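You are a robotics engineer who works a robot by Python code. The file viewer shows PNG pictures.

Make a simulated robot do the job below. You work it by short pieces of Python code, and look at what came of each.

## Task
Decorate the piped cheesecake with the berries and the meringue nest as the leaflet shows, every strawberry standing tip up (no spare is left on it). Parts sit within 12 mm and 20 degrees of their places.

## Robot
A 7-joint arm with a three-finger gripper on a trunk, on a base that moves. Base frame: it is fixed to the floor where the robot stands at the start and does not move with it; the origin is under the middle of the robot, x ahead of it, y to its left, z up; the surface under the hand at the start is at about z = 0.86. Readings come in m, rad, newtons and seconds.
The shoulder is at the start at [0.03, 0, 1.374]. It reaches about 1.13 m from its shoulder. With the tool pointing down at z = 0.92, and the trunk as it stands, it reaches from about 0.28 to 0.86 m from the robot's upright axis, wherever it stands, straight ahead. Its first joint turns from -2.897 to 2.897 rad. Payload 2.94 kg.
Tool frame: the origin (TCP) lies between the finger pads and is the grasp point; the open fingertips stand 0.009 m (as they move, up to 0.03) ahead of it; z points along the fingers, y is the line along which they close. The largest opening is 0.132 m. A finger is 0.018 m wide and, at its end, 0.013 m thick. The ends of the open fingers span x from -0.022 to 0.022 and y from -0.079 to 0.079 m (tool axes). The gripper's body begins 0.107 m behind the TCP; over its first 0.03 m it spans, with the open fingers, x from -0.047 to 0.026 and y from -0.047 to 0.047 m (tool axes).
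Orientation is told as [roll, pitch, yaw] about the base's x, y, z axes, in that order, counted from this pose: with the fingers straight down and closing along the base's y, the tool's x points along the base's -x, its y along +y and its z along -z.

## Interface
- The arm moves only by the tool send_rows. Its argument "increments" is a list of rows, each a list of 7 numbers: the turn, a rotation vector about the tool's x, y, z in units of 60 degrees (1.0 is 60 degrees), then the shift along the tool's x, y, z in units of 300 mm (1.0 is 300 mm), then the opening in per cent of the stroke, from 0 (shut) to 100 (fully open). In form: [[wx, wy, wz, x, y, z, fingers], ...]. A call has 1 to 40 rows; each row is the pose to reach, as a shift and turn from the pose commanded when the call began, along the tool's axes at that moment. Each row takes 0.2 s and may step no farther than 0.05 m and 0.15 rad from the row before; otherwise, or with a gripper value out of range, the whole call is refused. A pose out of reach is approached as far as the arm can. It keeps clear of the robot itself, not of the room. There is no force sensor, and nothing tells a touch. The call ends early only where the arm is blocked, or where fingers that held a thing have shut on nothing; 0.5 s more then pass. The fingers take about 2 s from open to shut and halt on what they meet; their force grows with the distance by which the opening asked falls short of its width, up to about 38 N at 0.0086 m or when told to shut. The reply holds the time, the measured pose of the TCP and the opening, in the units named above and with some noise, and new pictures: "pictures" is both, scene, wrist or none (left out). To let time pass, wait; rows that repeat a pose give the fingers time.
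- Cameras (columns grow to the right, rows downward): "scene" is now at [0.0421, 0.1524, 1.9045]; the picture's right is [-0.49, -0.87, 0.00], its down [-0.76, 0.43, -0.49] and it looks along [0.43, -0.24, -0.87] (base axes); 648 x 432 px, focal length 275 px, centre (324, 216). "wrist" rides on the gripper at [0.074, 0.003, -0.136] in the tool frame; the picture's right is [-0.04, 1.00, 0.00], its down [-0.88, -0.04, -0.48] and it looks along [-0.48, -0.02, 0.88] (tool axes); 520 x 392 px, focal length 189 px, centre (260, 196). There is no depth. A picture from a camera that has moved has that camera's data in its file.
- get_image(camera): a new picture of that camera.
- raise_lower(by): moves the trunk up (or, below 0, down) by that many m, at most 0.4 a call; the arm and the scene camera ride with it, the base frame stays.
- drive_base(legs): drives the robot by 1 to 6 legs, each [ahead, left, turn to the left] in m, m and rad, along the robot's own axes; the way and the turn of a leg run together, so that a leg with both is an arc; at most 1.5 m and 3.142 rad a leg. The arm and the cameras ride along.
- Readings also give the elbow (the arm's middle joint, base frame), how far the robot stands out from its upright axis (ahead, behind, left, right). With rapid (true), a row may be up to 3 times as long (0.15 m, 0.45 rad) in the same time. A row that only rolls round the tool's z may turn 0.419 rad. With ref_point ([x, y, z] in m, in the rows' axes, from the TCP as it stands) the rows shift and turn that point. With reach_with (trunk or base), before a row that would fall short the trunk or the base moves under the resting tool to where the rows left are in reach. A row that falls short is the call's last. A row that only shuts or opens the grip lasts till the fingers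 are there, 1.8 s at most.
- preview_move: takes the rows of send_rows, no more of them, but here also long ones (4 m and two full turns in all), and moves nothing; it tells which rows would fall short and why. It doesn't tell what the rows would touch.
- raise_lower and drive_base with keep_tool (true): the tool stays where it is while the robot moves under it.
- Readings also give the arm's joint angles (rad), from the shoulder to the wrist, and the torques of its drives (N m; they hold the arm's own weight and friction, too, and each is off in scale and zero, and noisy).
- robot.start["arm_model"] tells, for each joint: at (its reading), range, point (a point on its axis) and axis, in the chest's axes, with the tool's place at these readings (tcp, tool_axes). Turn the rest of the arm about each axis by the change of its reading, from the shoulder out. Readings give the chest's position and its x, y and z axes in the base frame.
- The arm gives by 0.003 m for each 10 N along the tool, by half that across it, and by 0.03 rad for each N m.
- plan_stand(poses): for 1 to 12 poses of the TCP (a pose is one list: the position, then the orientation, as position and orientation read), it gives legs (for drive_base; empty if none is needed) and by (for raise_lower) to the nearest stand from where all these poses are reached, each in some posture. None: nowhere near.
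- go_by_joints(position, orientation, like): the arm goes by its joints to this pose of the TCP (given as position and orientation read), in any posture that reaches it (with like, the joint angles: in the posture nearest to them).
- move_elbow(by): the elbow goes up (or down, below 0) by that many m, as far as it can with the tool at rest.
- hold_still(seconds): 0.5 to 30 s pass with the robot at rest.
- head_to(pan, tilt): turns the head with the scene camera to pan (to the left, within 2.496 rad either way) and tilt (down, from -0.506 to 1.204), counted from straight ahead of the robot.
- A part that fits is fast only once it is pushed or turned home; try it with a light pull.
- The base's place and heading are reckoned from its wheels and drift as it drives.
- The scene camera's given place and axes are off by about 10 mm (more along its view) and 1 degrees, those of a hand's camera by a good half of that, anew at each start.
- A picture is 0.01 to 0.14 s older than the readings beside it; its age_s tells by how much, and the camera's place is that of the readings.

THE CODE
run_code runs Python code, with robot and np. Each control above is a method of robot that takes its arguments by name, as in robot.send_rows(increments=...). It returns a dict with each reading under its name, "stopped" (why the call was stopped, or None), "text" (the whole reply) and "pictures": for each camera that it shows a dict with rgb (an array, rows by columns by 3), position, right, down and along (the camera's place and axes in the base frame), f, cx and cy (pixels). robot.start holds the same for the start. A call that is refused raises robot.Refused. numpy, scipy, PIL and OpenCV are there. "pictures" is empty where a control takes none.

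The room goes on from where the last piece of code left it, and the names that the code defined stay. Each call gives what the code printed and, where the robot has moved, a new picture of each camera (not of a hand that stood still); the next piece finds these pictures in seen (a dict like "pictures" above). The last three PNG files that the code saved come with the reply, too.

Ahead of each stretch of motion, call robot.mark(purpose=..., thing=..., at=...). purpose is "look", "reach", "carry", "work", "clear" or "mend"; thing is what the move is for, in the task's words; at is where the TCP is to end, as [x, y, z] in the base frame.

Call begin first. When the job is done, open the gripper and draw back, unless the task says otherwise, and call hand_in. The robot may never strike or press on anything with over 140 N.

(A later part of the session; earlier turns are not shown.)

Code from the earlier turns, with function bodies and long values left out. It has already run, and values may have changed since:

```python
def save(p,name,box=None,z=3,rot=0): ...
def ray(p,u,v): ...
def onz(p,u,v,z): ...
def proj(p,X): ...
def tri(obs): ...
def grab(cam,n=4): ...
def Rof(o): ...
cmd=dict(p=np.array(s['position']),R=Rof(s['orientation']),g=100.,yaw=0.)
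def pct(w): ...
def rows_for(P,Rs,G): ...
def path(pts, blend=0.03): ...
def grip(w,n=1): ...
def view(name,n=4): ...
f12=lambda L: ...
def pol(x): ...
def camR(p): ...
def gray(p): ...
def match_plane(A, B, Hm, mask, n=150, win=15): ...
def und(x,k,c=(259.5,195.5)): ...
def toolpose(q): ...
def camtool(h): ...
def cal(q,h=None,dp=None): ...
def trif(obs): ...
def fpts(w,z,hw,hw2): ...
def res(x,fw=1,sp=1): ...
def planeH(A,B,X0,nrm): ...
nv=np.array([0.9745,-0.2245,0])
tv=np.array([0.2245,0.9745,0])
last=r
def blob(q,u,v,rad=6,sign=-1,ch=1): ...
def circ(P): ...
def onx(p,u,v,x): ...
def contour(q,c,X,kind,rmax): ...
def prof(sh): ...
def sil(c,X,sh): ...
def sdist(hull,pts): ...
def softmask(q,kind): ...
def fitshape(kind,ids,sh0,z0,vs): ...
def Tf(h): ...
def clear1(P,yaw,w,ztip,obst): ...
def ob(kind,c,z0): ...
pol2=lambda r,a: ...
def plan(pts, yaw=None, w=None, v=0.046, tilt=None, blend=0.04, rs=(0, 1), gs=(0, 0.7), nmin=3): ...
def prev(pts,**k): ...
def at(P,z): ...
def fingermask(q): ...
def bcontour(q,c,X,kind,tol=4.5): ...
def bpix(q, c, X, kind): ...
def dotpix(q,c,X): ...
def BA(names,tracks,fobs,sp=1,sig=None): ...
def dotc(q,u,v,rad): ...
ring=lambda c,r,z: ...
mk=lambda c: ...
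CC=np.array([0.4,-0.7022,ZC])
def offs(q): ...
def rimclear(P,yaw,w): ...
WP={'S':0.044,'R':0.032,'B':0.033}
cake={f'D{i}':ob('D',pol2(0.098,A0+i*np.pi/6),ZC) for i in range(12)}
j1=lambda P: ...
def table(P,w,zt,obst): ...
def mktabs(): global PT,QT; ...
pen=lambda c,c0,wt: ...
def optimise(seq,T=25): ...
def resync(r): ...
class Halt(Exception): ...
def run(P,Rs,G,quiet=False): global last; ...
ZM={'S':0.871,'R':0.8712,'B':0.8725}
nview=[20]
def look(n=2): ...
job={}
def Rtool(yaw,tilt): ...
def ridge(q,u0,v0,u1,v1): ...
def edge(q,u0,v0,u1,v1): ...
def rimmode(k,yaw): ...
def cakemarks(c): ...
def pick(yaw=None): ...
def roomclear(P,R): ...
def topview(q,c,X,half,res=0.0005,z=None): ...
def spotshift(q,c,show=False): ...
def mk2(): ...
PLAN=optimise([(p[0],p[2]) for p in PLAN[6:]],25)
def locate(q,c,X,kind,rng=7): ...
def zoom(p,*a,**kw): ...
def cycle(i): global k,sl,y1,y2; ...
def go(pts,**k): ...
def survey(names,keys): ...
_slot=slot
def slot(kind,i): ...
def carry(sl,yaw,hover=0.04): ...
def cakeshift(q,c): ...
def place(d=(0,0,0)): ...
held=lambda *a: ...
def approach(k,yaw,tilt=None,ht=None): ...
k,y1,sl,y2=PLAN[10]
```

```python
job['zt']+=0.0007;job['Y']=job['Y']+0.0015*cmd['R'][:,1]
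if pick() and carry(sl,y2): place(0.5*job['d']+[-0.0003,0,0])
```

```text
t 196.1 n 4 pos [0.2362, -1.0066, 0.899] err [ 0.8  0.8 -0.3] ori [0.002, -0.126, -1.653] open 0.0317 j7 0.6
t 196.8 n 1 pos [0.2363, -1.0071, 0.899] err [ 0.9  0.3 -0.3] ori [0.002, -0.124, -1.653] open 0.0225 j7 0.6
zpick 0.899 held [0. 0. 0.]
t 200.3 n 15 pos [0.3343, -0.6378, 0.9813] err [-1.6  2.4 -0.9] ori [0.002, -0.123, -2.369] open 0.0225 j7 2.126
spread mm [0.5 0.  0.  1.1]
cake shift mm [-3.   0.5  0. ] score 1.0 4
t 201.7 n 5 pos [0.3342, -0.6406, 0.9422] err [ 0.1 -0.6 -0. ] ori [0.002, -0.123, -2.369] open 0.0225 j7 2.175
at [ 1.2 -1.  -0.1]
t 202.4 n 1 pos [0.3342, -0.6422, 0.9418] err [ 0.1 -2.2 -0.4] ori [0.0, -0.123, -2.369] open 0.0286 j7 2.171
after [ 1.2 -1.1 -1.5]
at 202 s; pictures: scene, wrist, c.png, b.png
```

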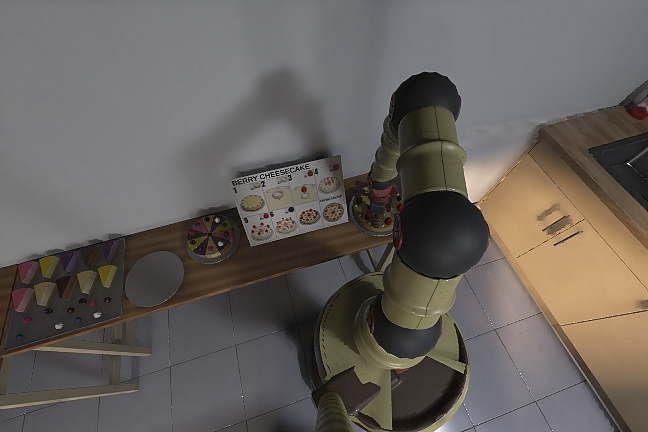

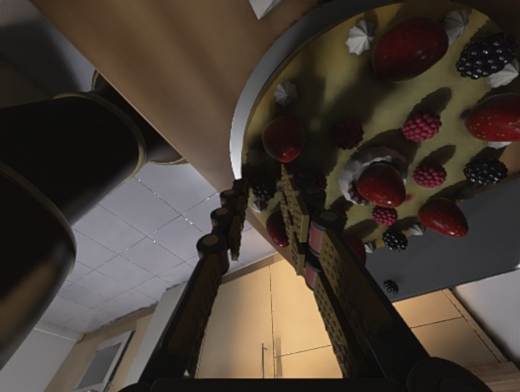

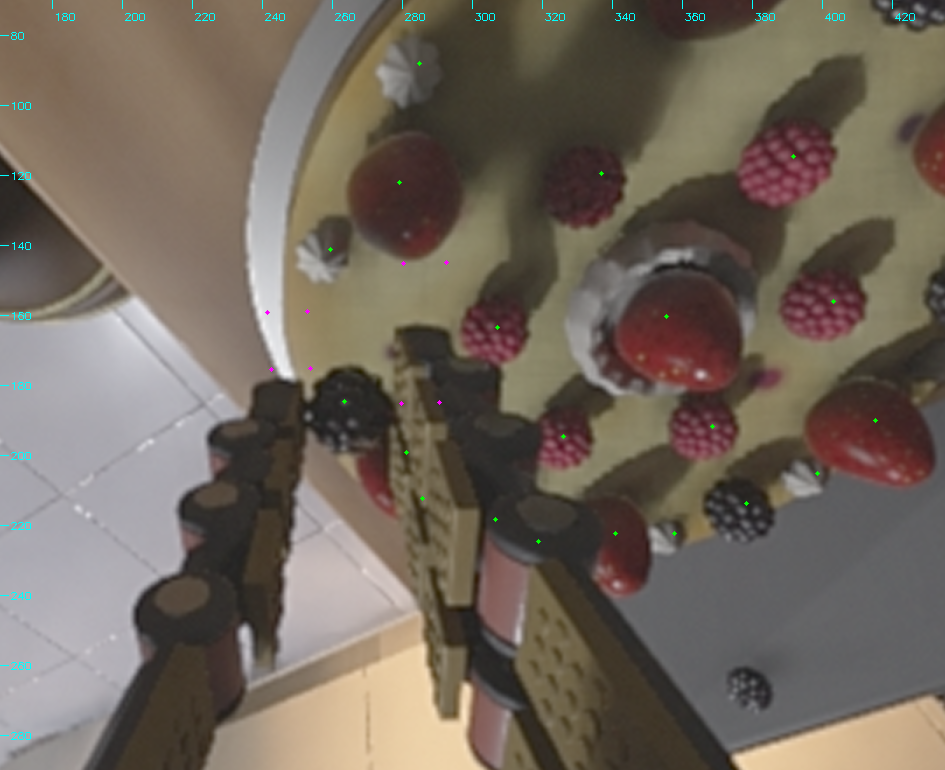

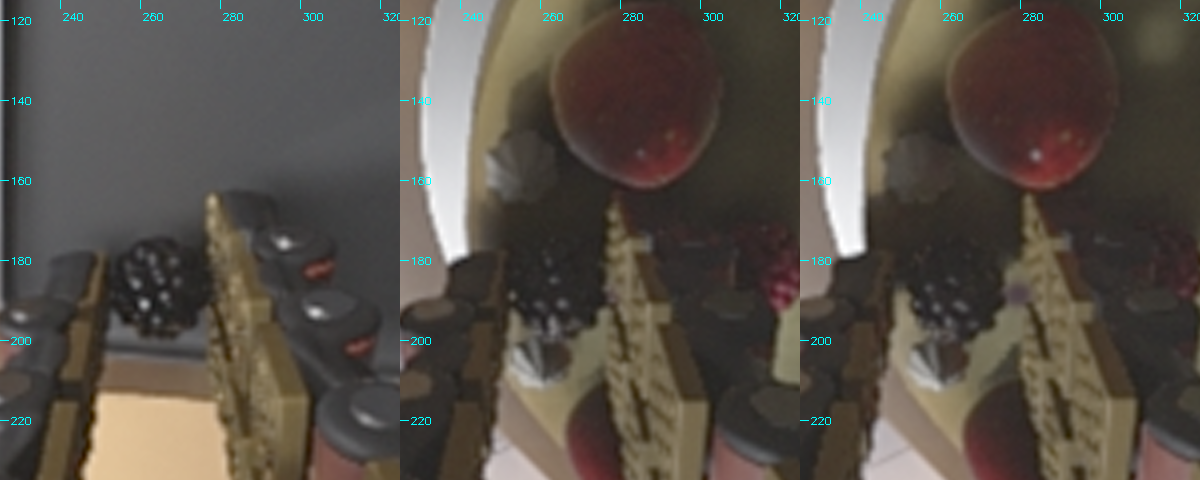

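```python
dv=survey([f'w{i}' for i in range(nview[0]-14,nview[0]+1)],['Sp1','Sp2','Rp1'])
k,y1,sl,y2=PLAN[11];WP['B']=0.033
for a_ in(0,4,6,8): print(a_,roomclear(at(slot('B',1),0.94),Rtool(y2,(0,np.radians(a_),0))))
print(np.degrees(y2),-j1(slot('B',1))-y2)
print(approach(k,np.radians(-165),tilt=(0,np.radians(6),0),ht=0.008) and pick() and carry(sl,y2))
```

```text
Sp1 3 [-3.9  1.5] [0.8 0.5]
Sp2 4 [ 0.2 -3.7] [0.5 0.2]
Rp1 5 [-2.4  0.5] [0.8 0.7]
0 (17, 100)
4 (18, 108)
6 (20, 113)
8 (23, 117)
-192.54999999999998 2.8470388311866857
t 205.9 n 14 pos [0.3093, -0.9693, 0.9447] err [-1.8 -0.1 -0.3] ori [-0.003, 0.104, -2.878] open 0.0328 j7 1.634
B2 tilt (0, np.float64(0.10471975511965978), 0) seen-map mm [-0.5 -2.5  0. ]
t 207.1 n 4 pos [0.3084, -0.9714, 0.8995] err [-2.3 -0.   2. ] ori [-0.003, 0.104, -2.878] open 0.0328 j7 1.621
t 208.1 n 1 pos [0.3112, -0.9721, 0.8984] err [ 0.5 -0.7  0.9] ori [0.002, 0.108, -2.879] open 0.0226 j7 1.611
zpick 0.8985 held [0. 0. 0.]
room (leaflet, wall) mm [ 38 115]
t 212.1 n 14 pos [0.4148, -0.6152, 0.9818] err [-1.7  0.7  0.1] ori [0.001, 0.103, 2.925] open 0.0226 j7 2.656
spread mm [0.5 0.7 1.1 0.5 1.  1.6]
cake shift mm [-1.5  2.   0. ] score 1.0 6
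True
at 212 s; pictures: scene, wrist, a.png, b.png, c.png
```

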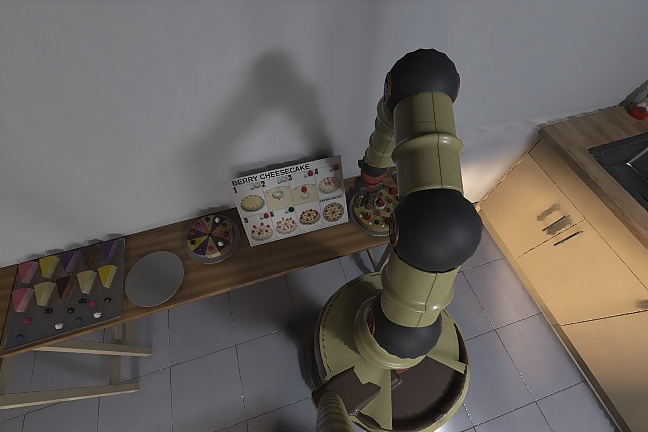

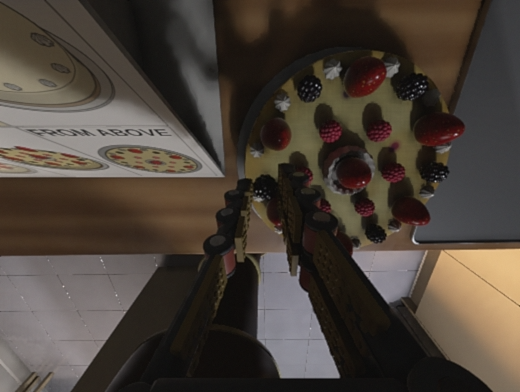

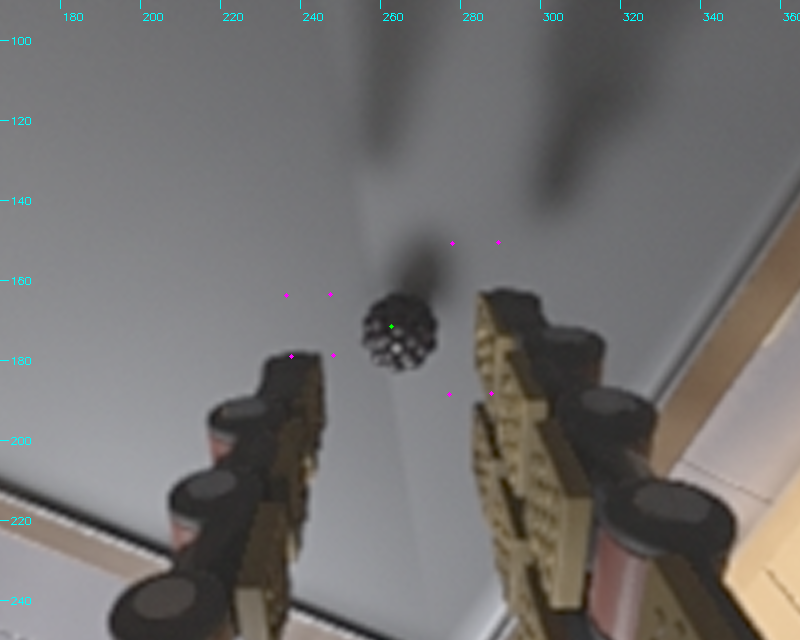

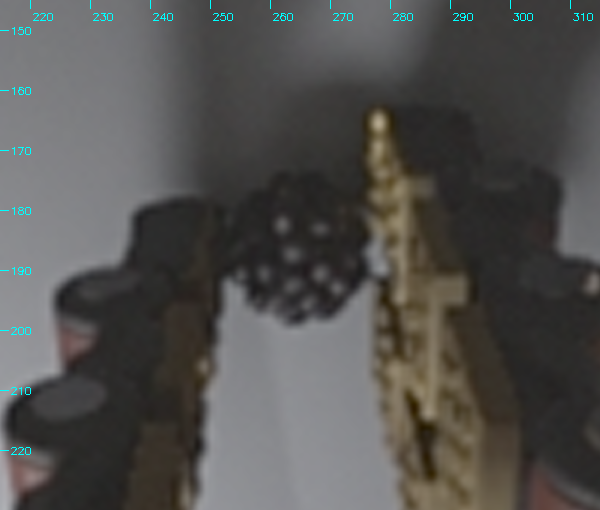

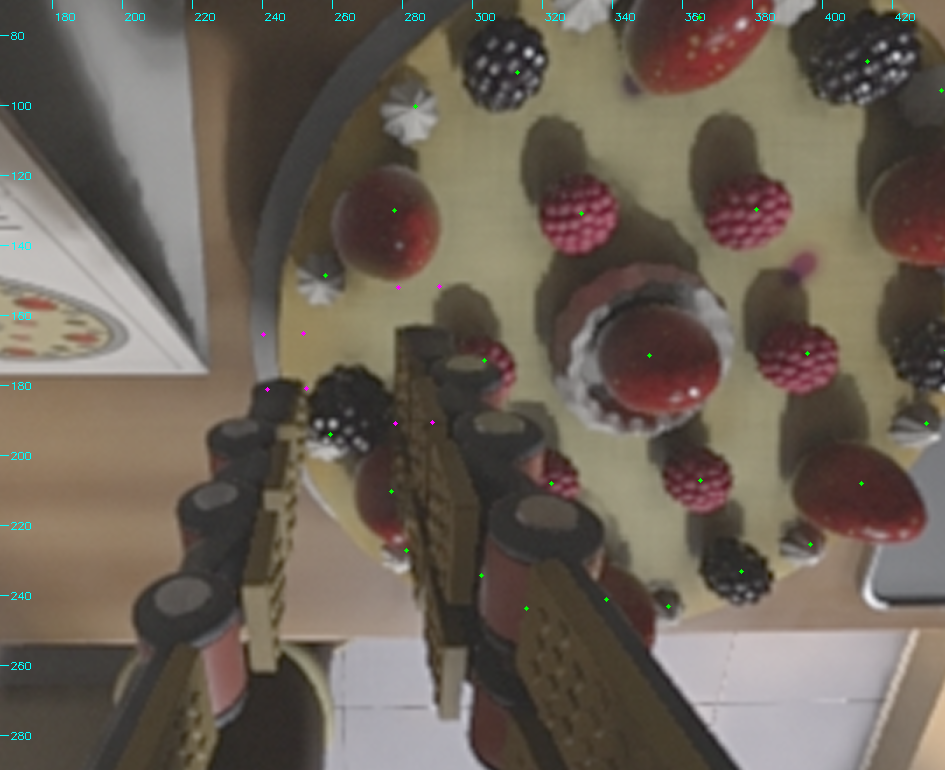

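```python
xt=Rof([0,0,y2])[:,0]
place(0.65*job['d']-0.0008*xt)
```

```text
room (leaflet, wall) mm [ 22 115]
t 213.3 n 5 pos [0.4138, -0.614, 0.9419] err [-1.   0.5  0.2] ori [0.001, 0.104, 2.927] open 0.0226 j7 2.602
at [-0.7  0.7  1.8]
t 214.5 n 1 pos [0.4142, -0.6147, 0.9413] err [-0.6 -0.2 -0.4] ori [0.001, 0.104, 2.925] open 0.029 j7 2.601
after [-0.2 -0.7  0.2]
at 214 s; pictures: scene, wrist, b.png
```

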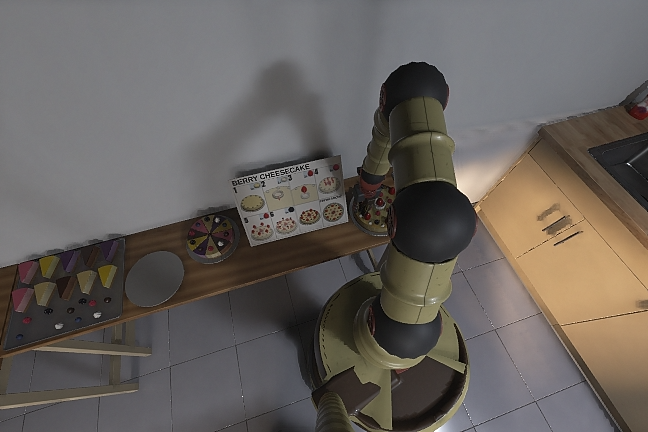

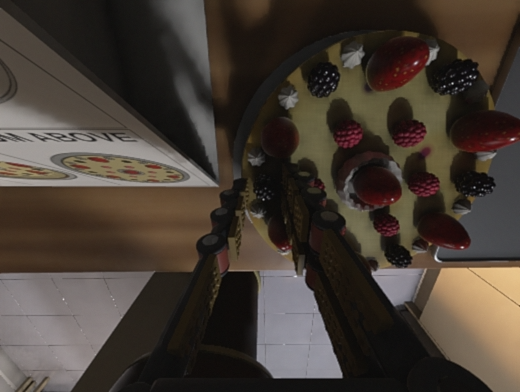

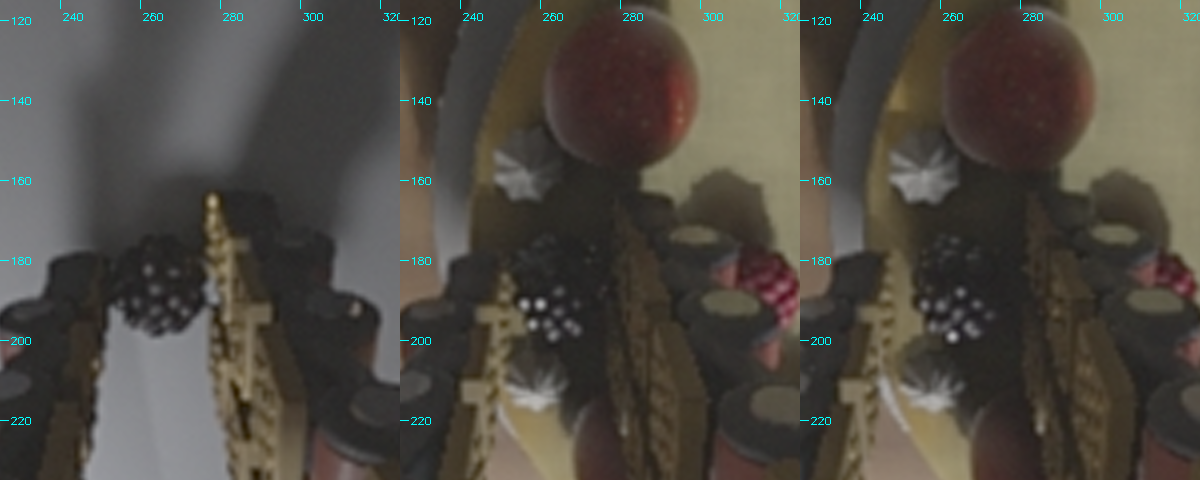

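```python
E_=at(0.462*nv-0.594*tv,1.075)
robot.mark(purpose='clear',thing='cheesecake',at=list(map(float,E_)))
go([at(cmd['p'],1.04),E_],w=0.132,gs=(0.45,0.7),v=0.036,blend=0.03)
q,c=look(8);print(last['opening'])
o=spotshift(q,c);print('spots',o*1000);d=cakeshift(q,c)[0];print('shift',d*1000)
mk_=[]
for k_ in sorted(cake):
    if k_[0] in 'RSB':
        S_=CC if k_=='SC' else _slot(k_[0],int(k_[2]));X=at(S_,ZM[k_[0]]+0.0445+(0.004 if k_=='SC' else 0))+d
        Y=locate(q,c,X,k_[0],9);print(k_,None if Y is None else (np.round((Y-X)[:2]*1000,1),round(np.linalg.norm(Y-X)*1000,1)),round(float(locate.score),2))
        mk_.append(proj(c,X))
        if k_[0]=='S' and Y is not None: mk_.append((*proj(c,Y+[0,0,0.028]),(0,255,255)))
zoom(q,'a.png',(150,0,370,230),4.5,marks=mk_,grid=0)
save(grab('scene',4),'b.png',(220,130,460,260),5)
```

```text
room (leaflet, wall) mm [ 25 117]
t 216.7 n 9 pos [0.3146, -0.6837, 1.0759] err [-2.3 -1.1  0.9] ori [0.002, 0.109, 2.924] open 0.1233 j7 2.395
0.1233
spots [[-2.445   0.1034  0.    ]]
spread mm [0.1 0.5 0.5 0.5 0.  1.  0.5 1.4 0.  0.5 0.5 1.1]
shift [-2.5  0.   0. ]
Bp0 (array([3.5, 1.5]), np.float64(3.8)) 0.67
Bp1 (array([1.5, 0. ]), np.float64(1.5)) 0.47
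Bp2 (array([-0.5,  0.5]), np.float64(0.7)) 0.68
Bp3 (array([1.5, 0.5]), np.float64(1.6)) 0.69
Bp4 (array([0., 0.]), np.float64(0.0)) 0.66
Bp5 (array([2., 0.]), np.float64(2.0)) 0.53
Rp0 (array([-0.5, -2. ]), np.float64(2.1)) 0.62
Rp1 (array([-1.5, -0.5]), np.float64(1.6)) 0.86
Rp2 (array([ 2. , -0.5]), np.float64(2.1)) 0.82
Rp3 (array([ 2.5, -1. ]), np.float64(2.7)) 0.82
Rp4 (array([1., 1.]), np.float64(1.4)) 0.77
Rp5 (array([1., 0.]), np.float64(1.0)) 0.85
SC (array([ 3.5, -1. ]), np.float64(3.6)) 0.68
Sp0 None 0.68
Sp1 (array([-3.,  1.]), np.float64(3.2)) 0.83
Sp2 (array([ 0.5, -3.5]), np.float64(3.5)) 0.79
Sp3 (array([-2., -1.]), np.float64(2.2)) 0.81
Sp4 (array([-0.5,  2. ]), np.float64(2.1)) 0.75
Sp5 (array([-1.5,  1. ]), np.float64(1.8)) 0.78
at 217 s; pictures: scene, wrist, a.png, b.png
```

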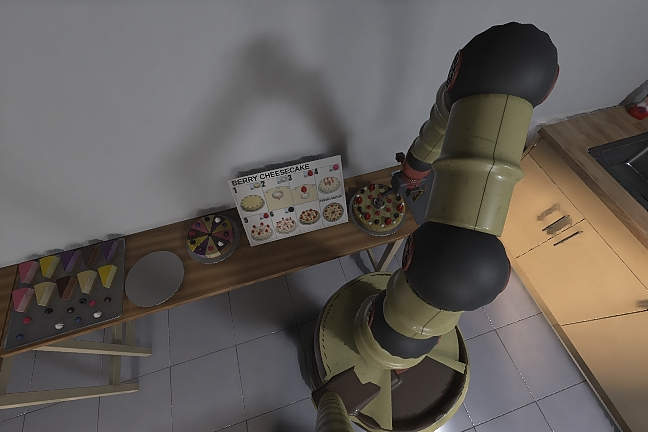

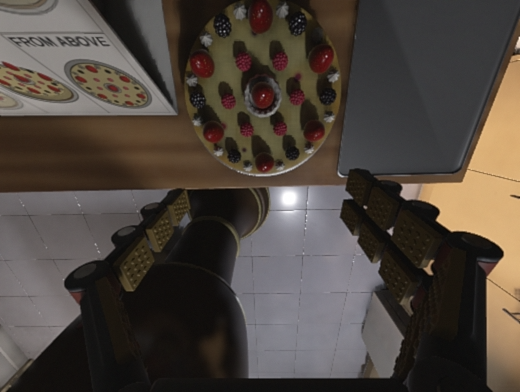

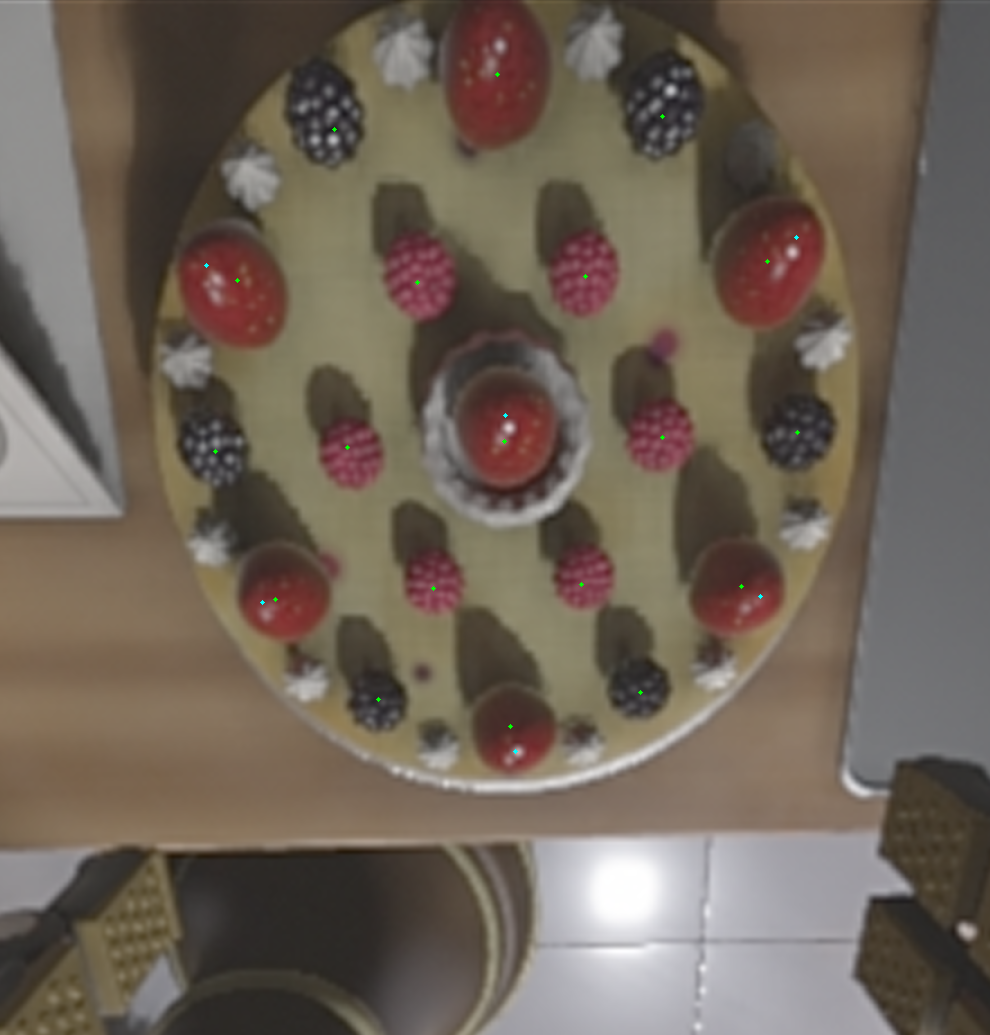

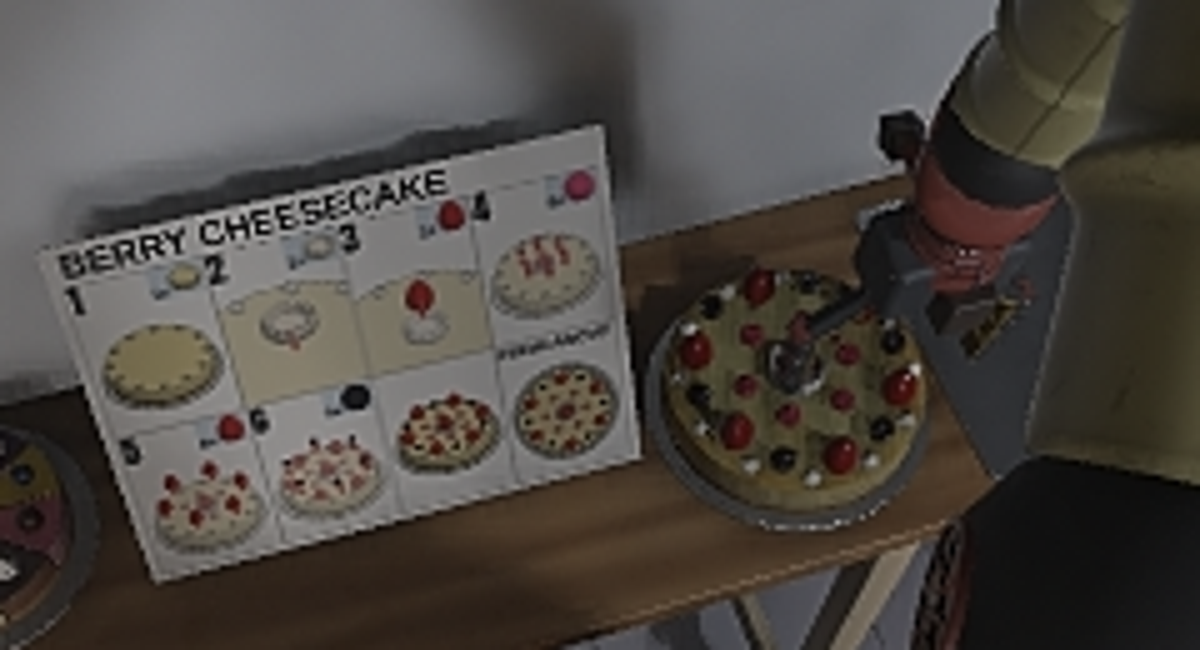

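Request:
hand_in()

```text
Handed in.
```

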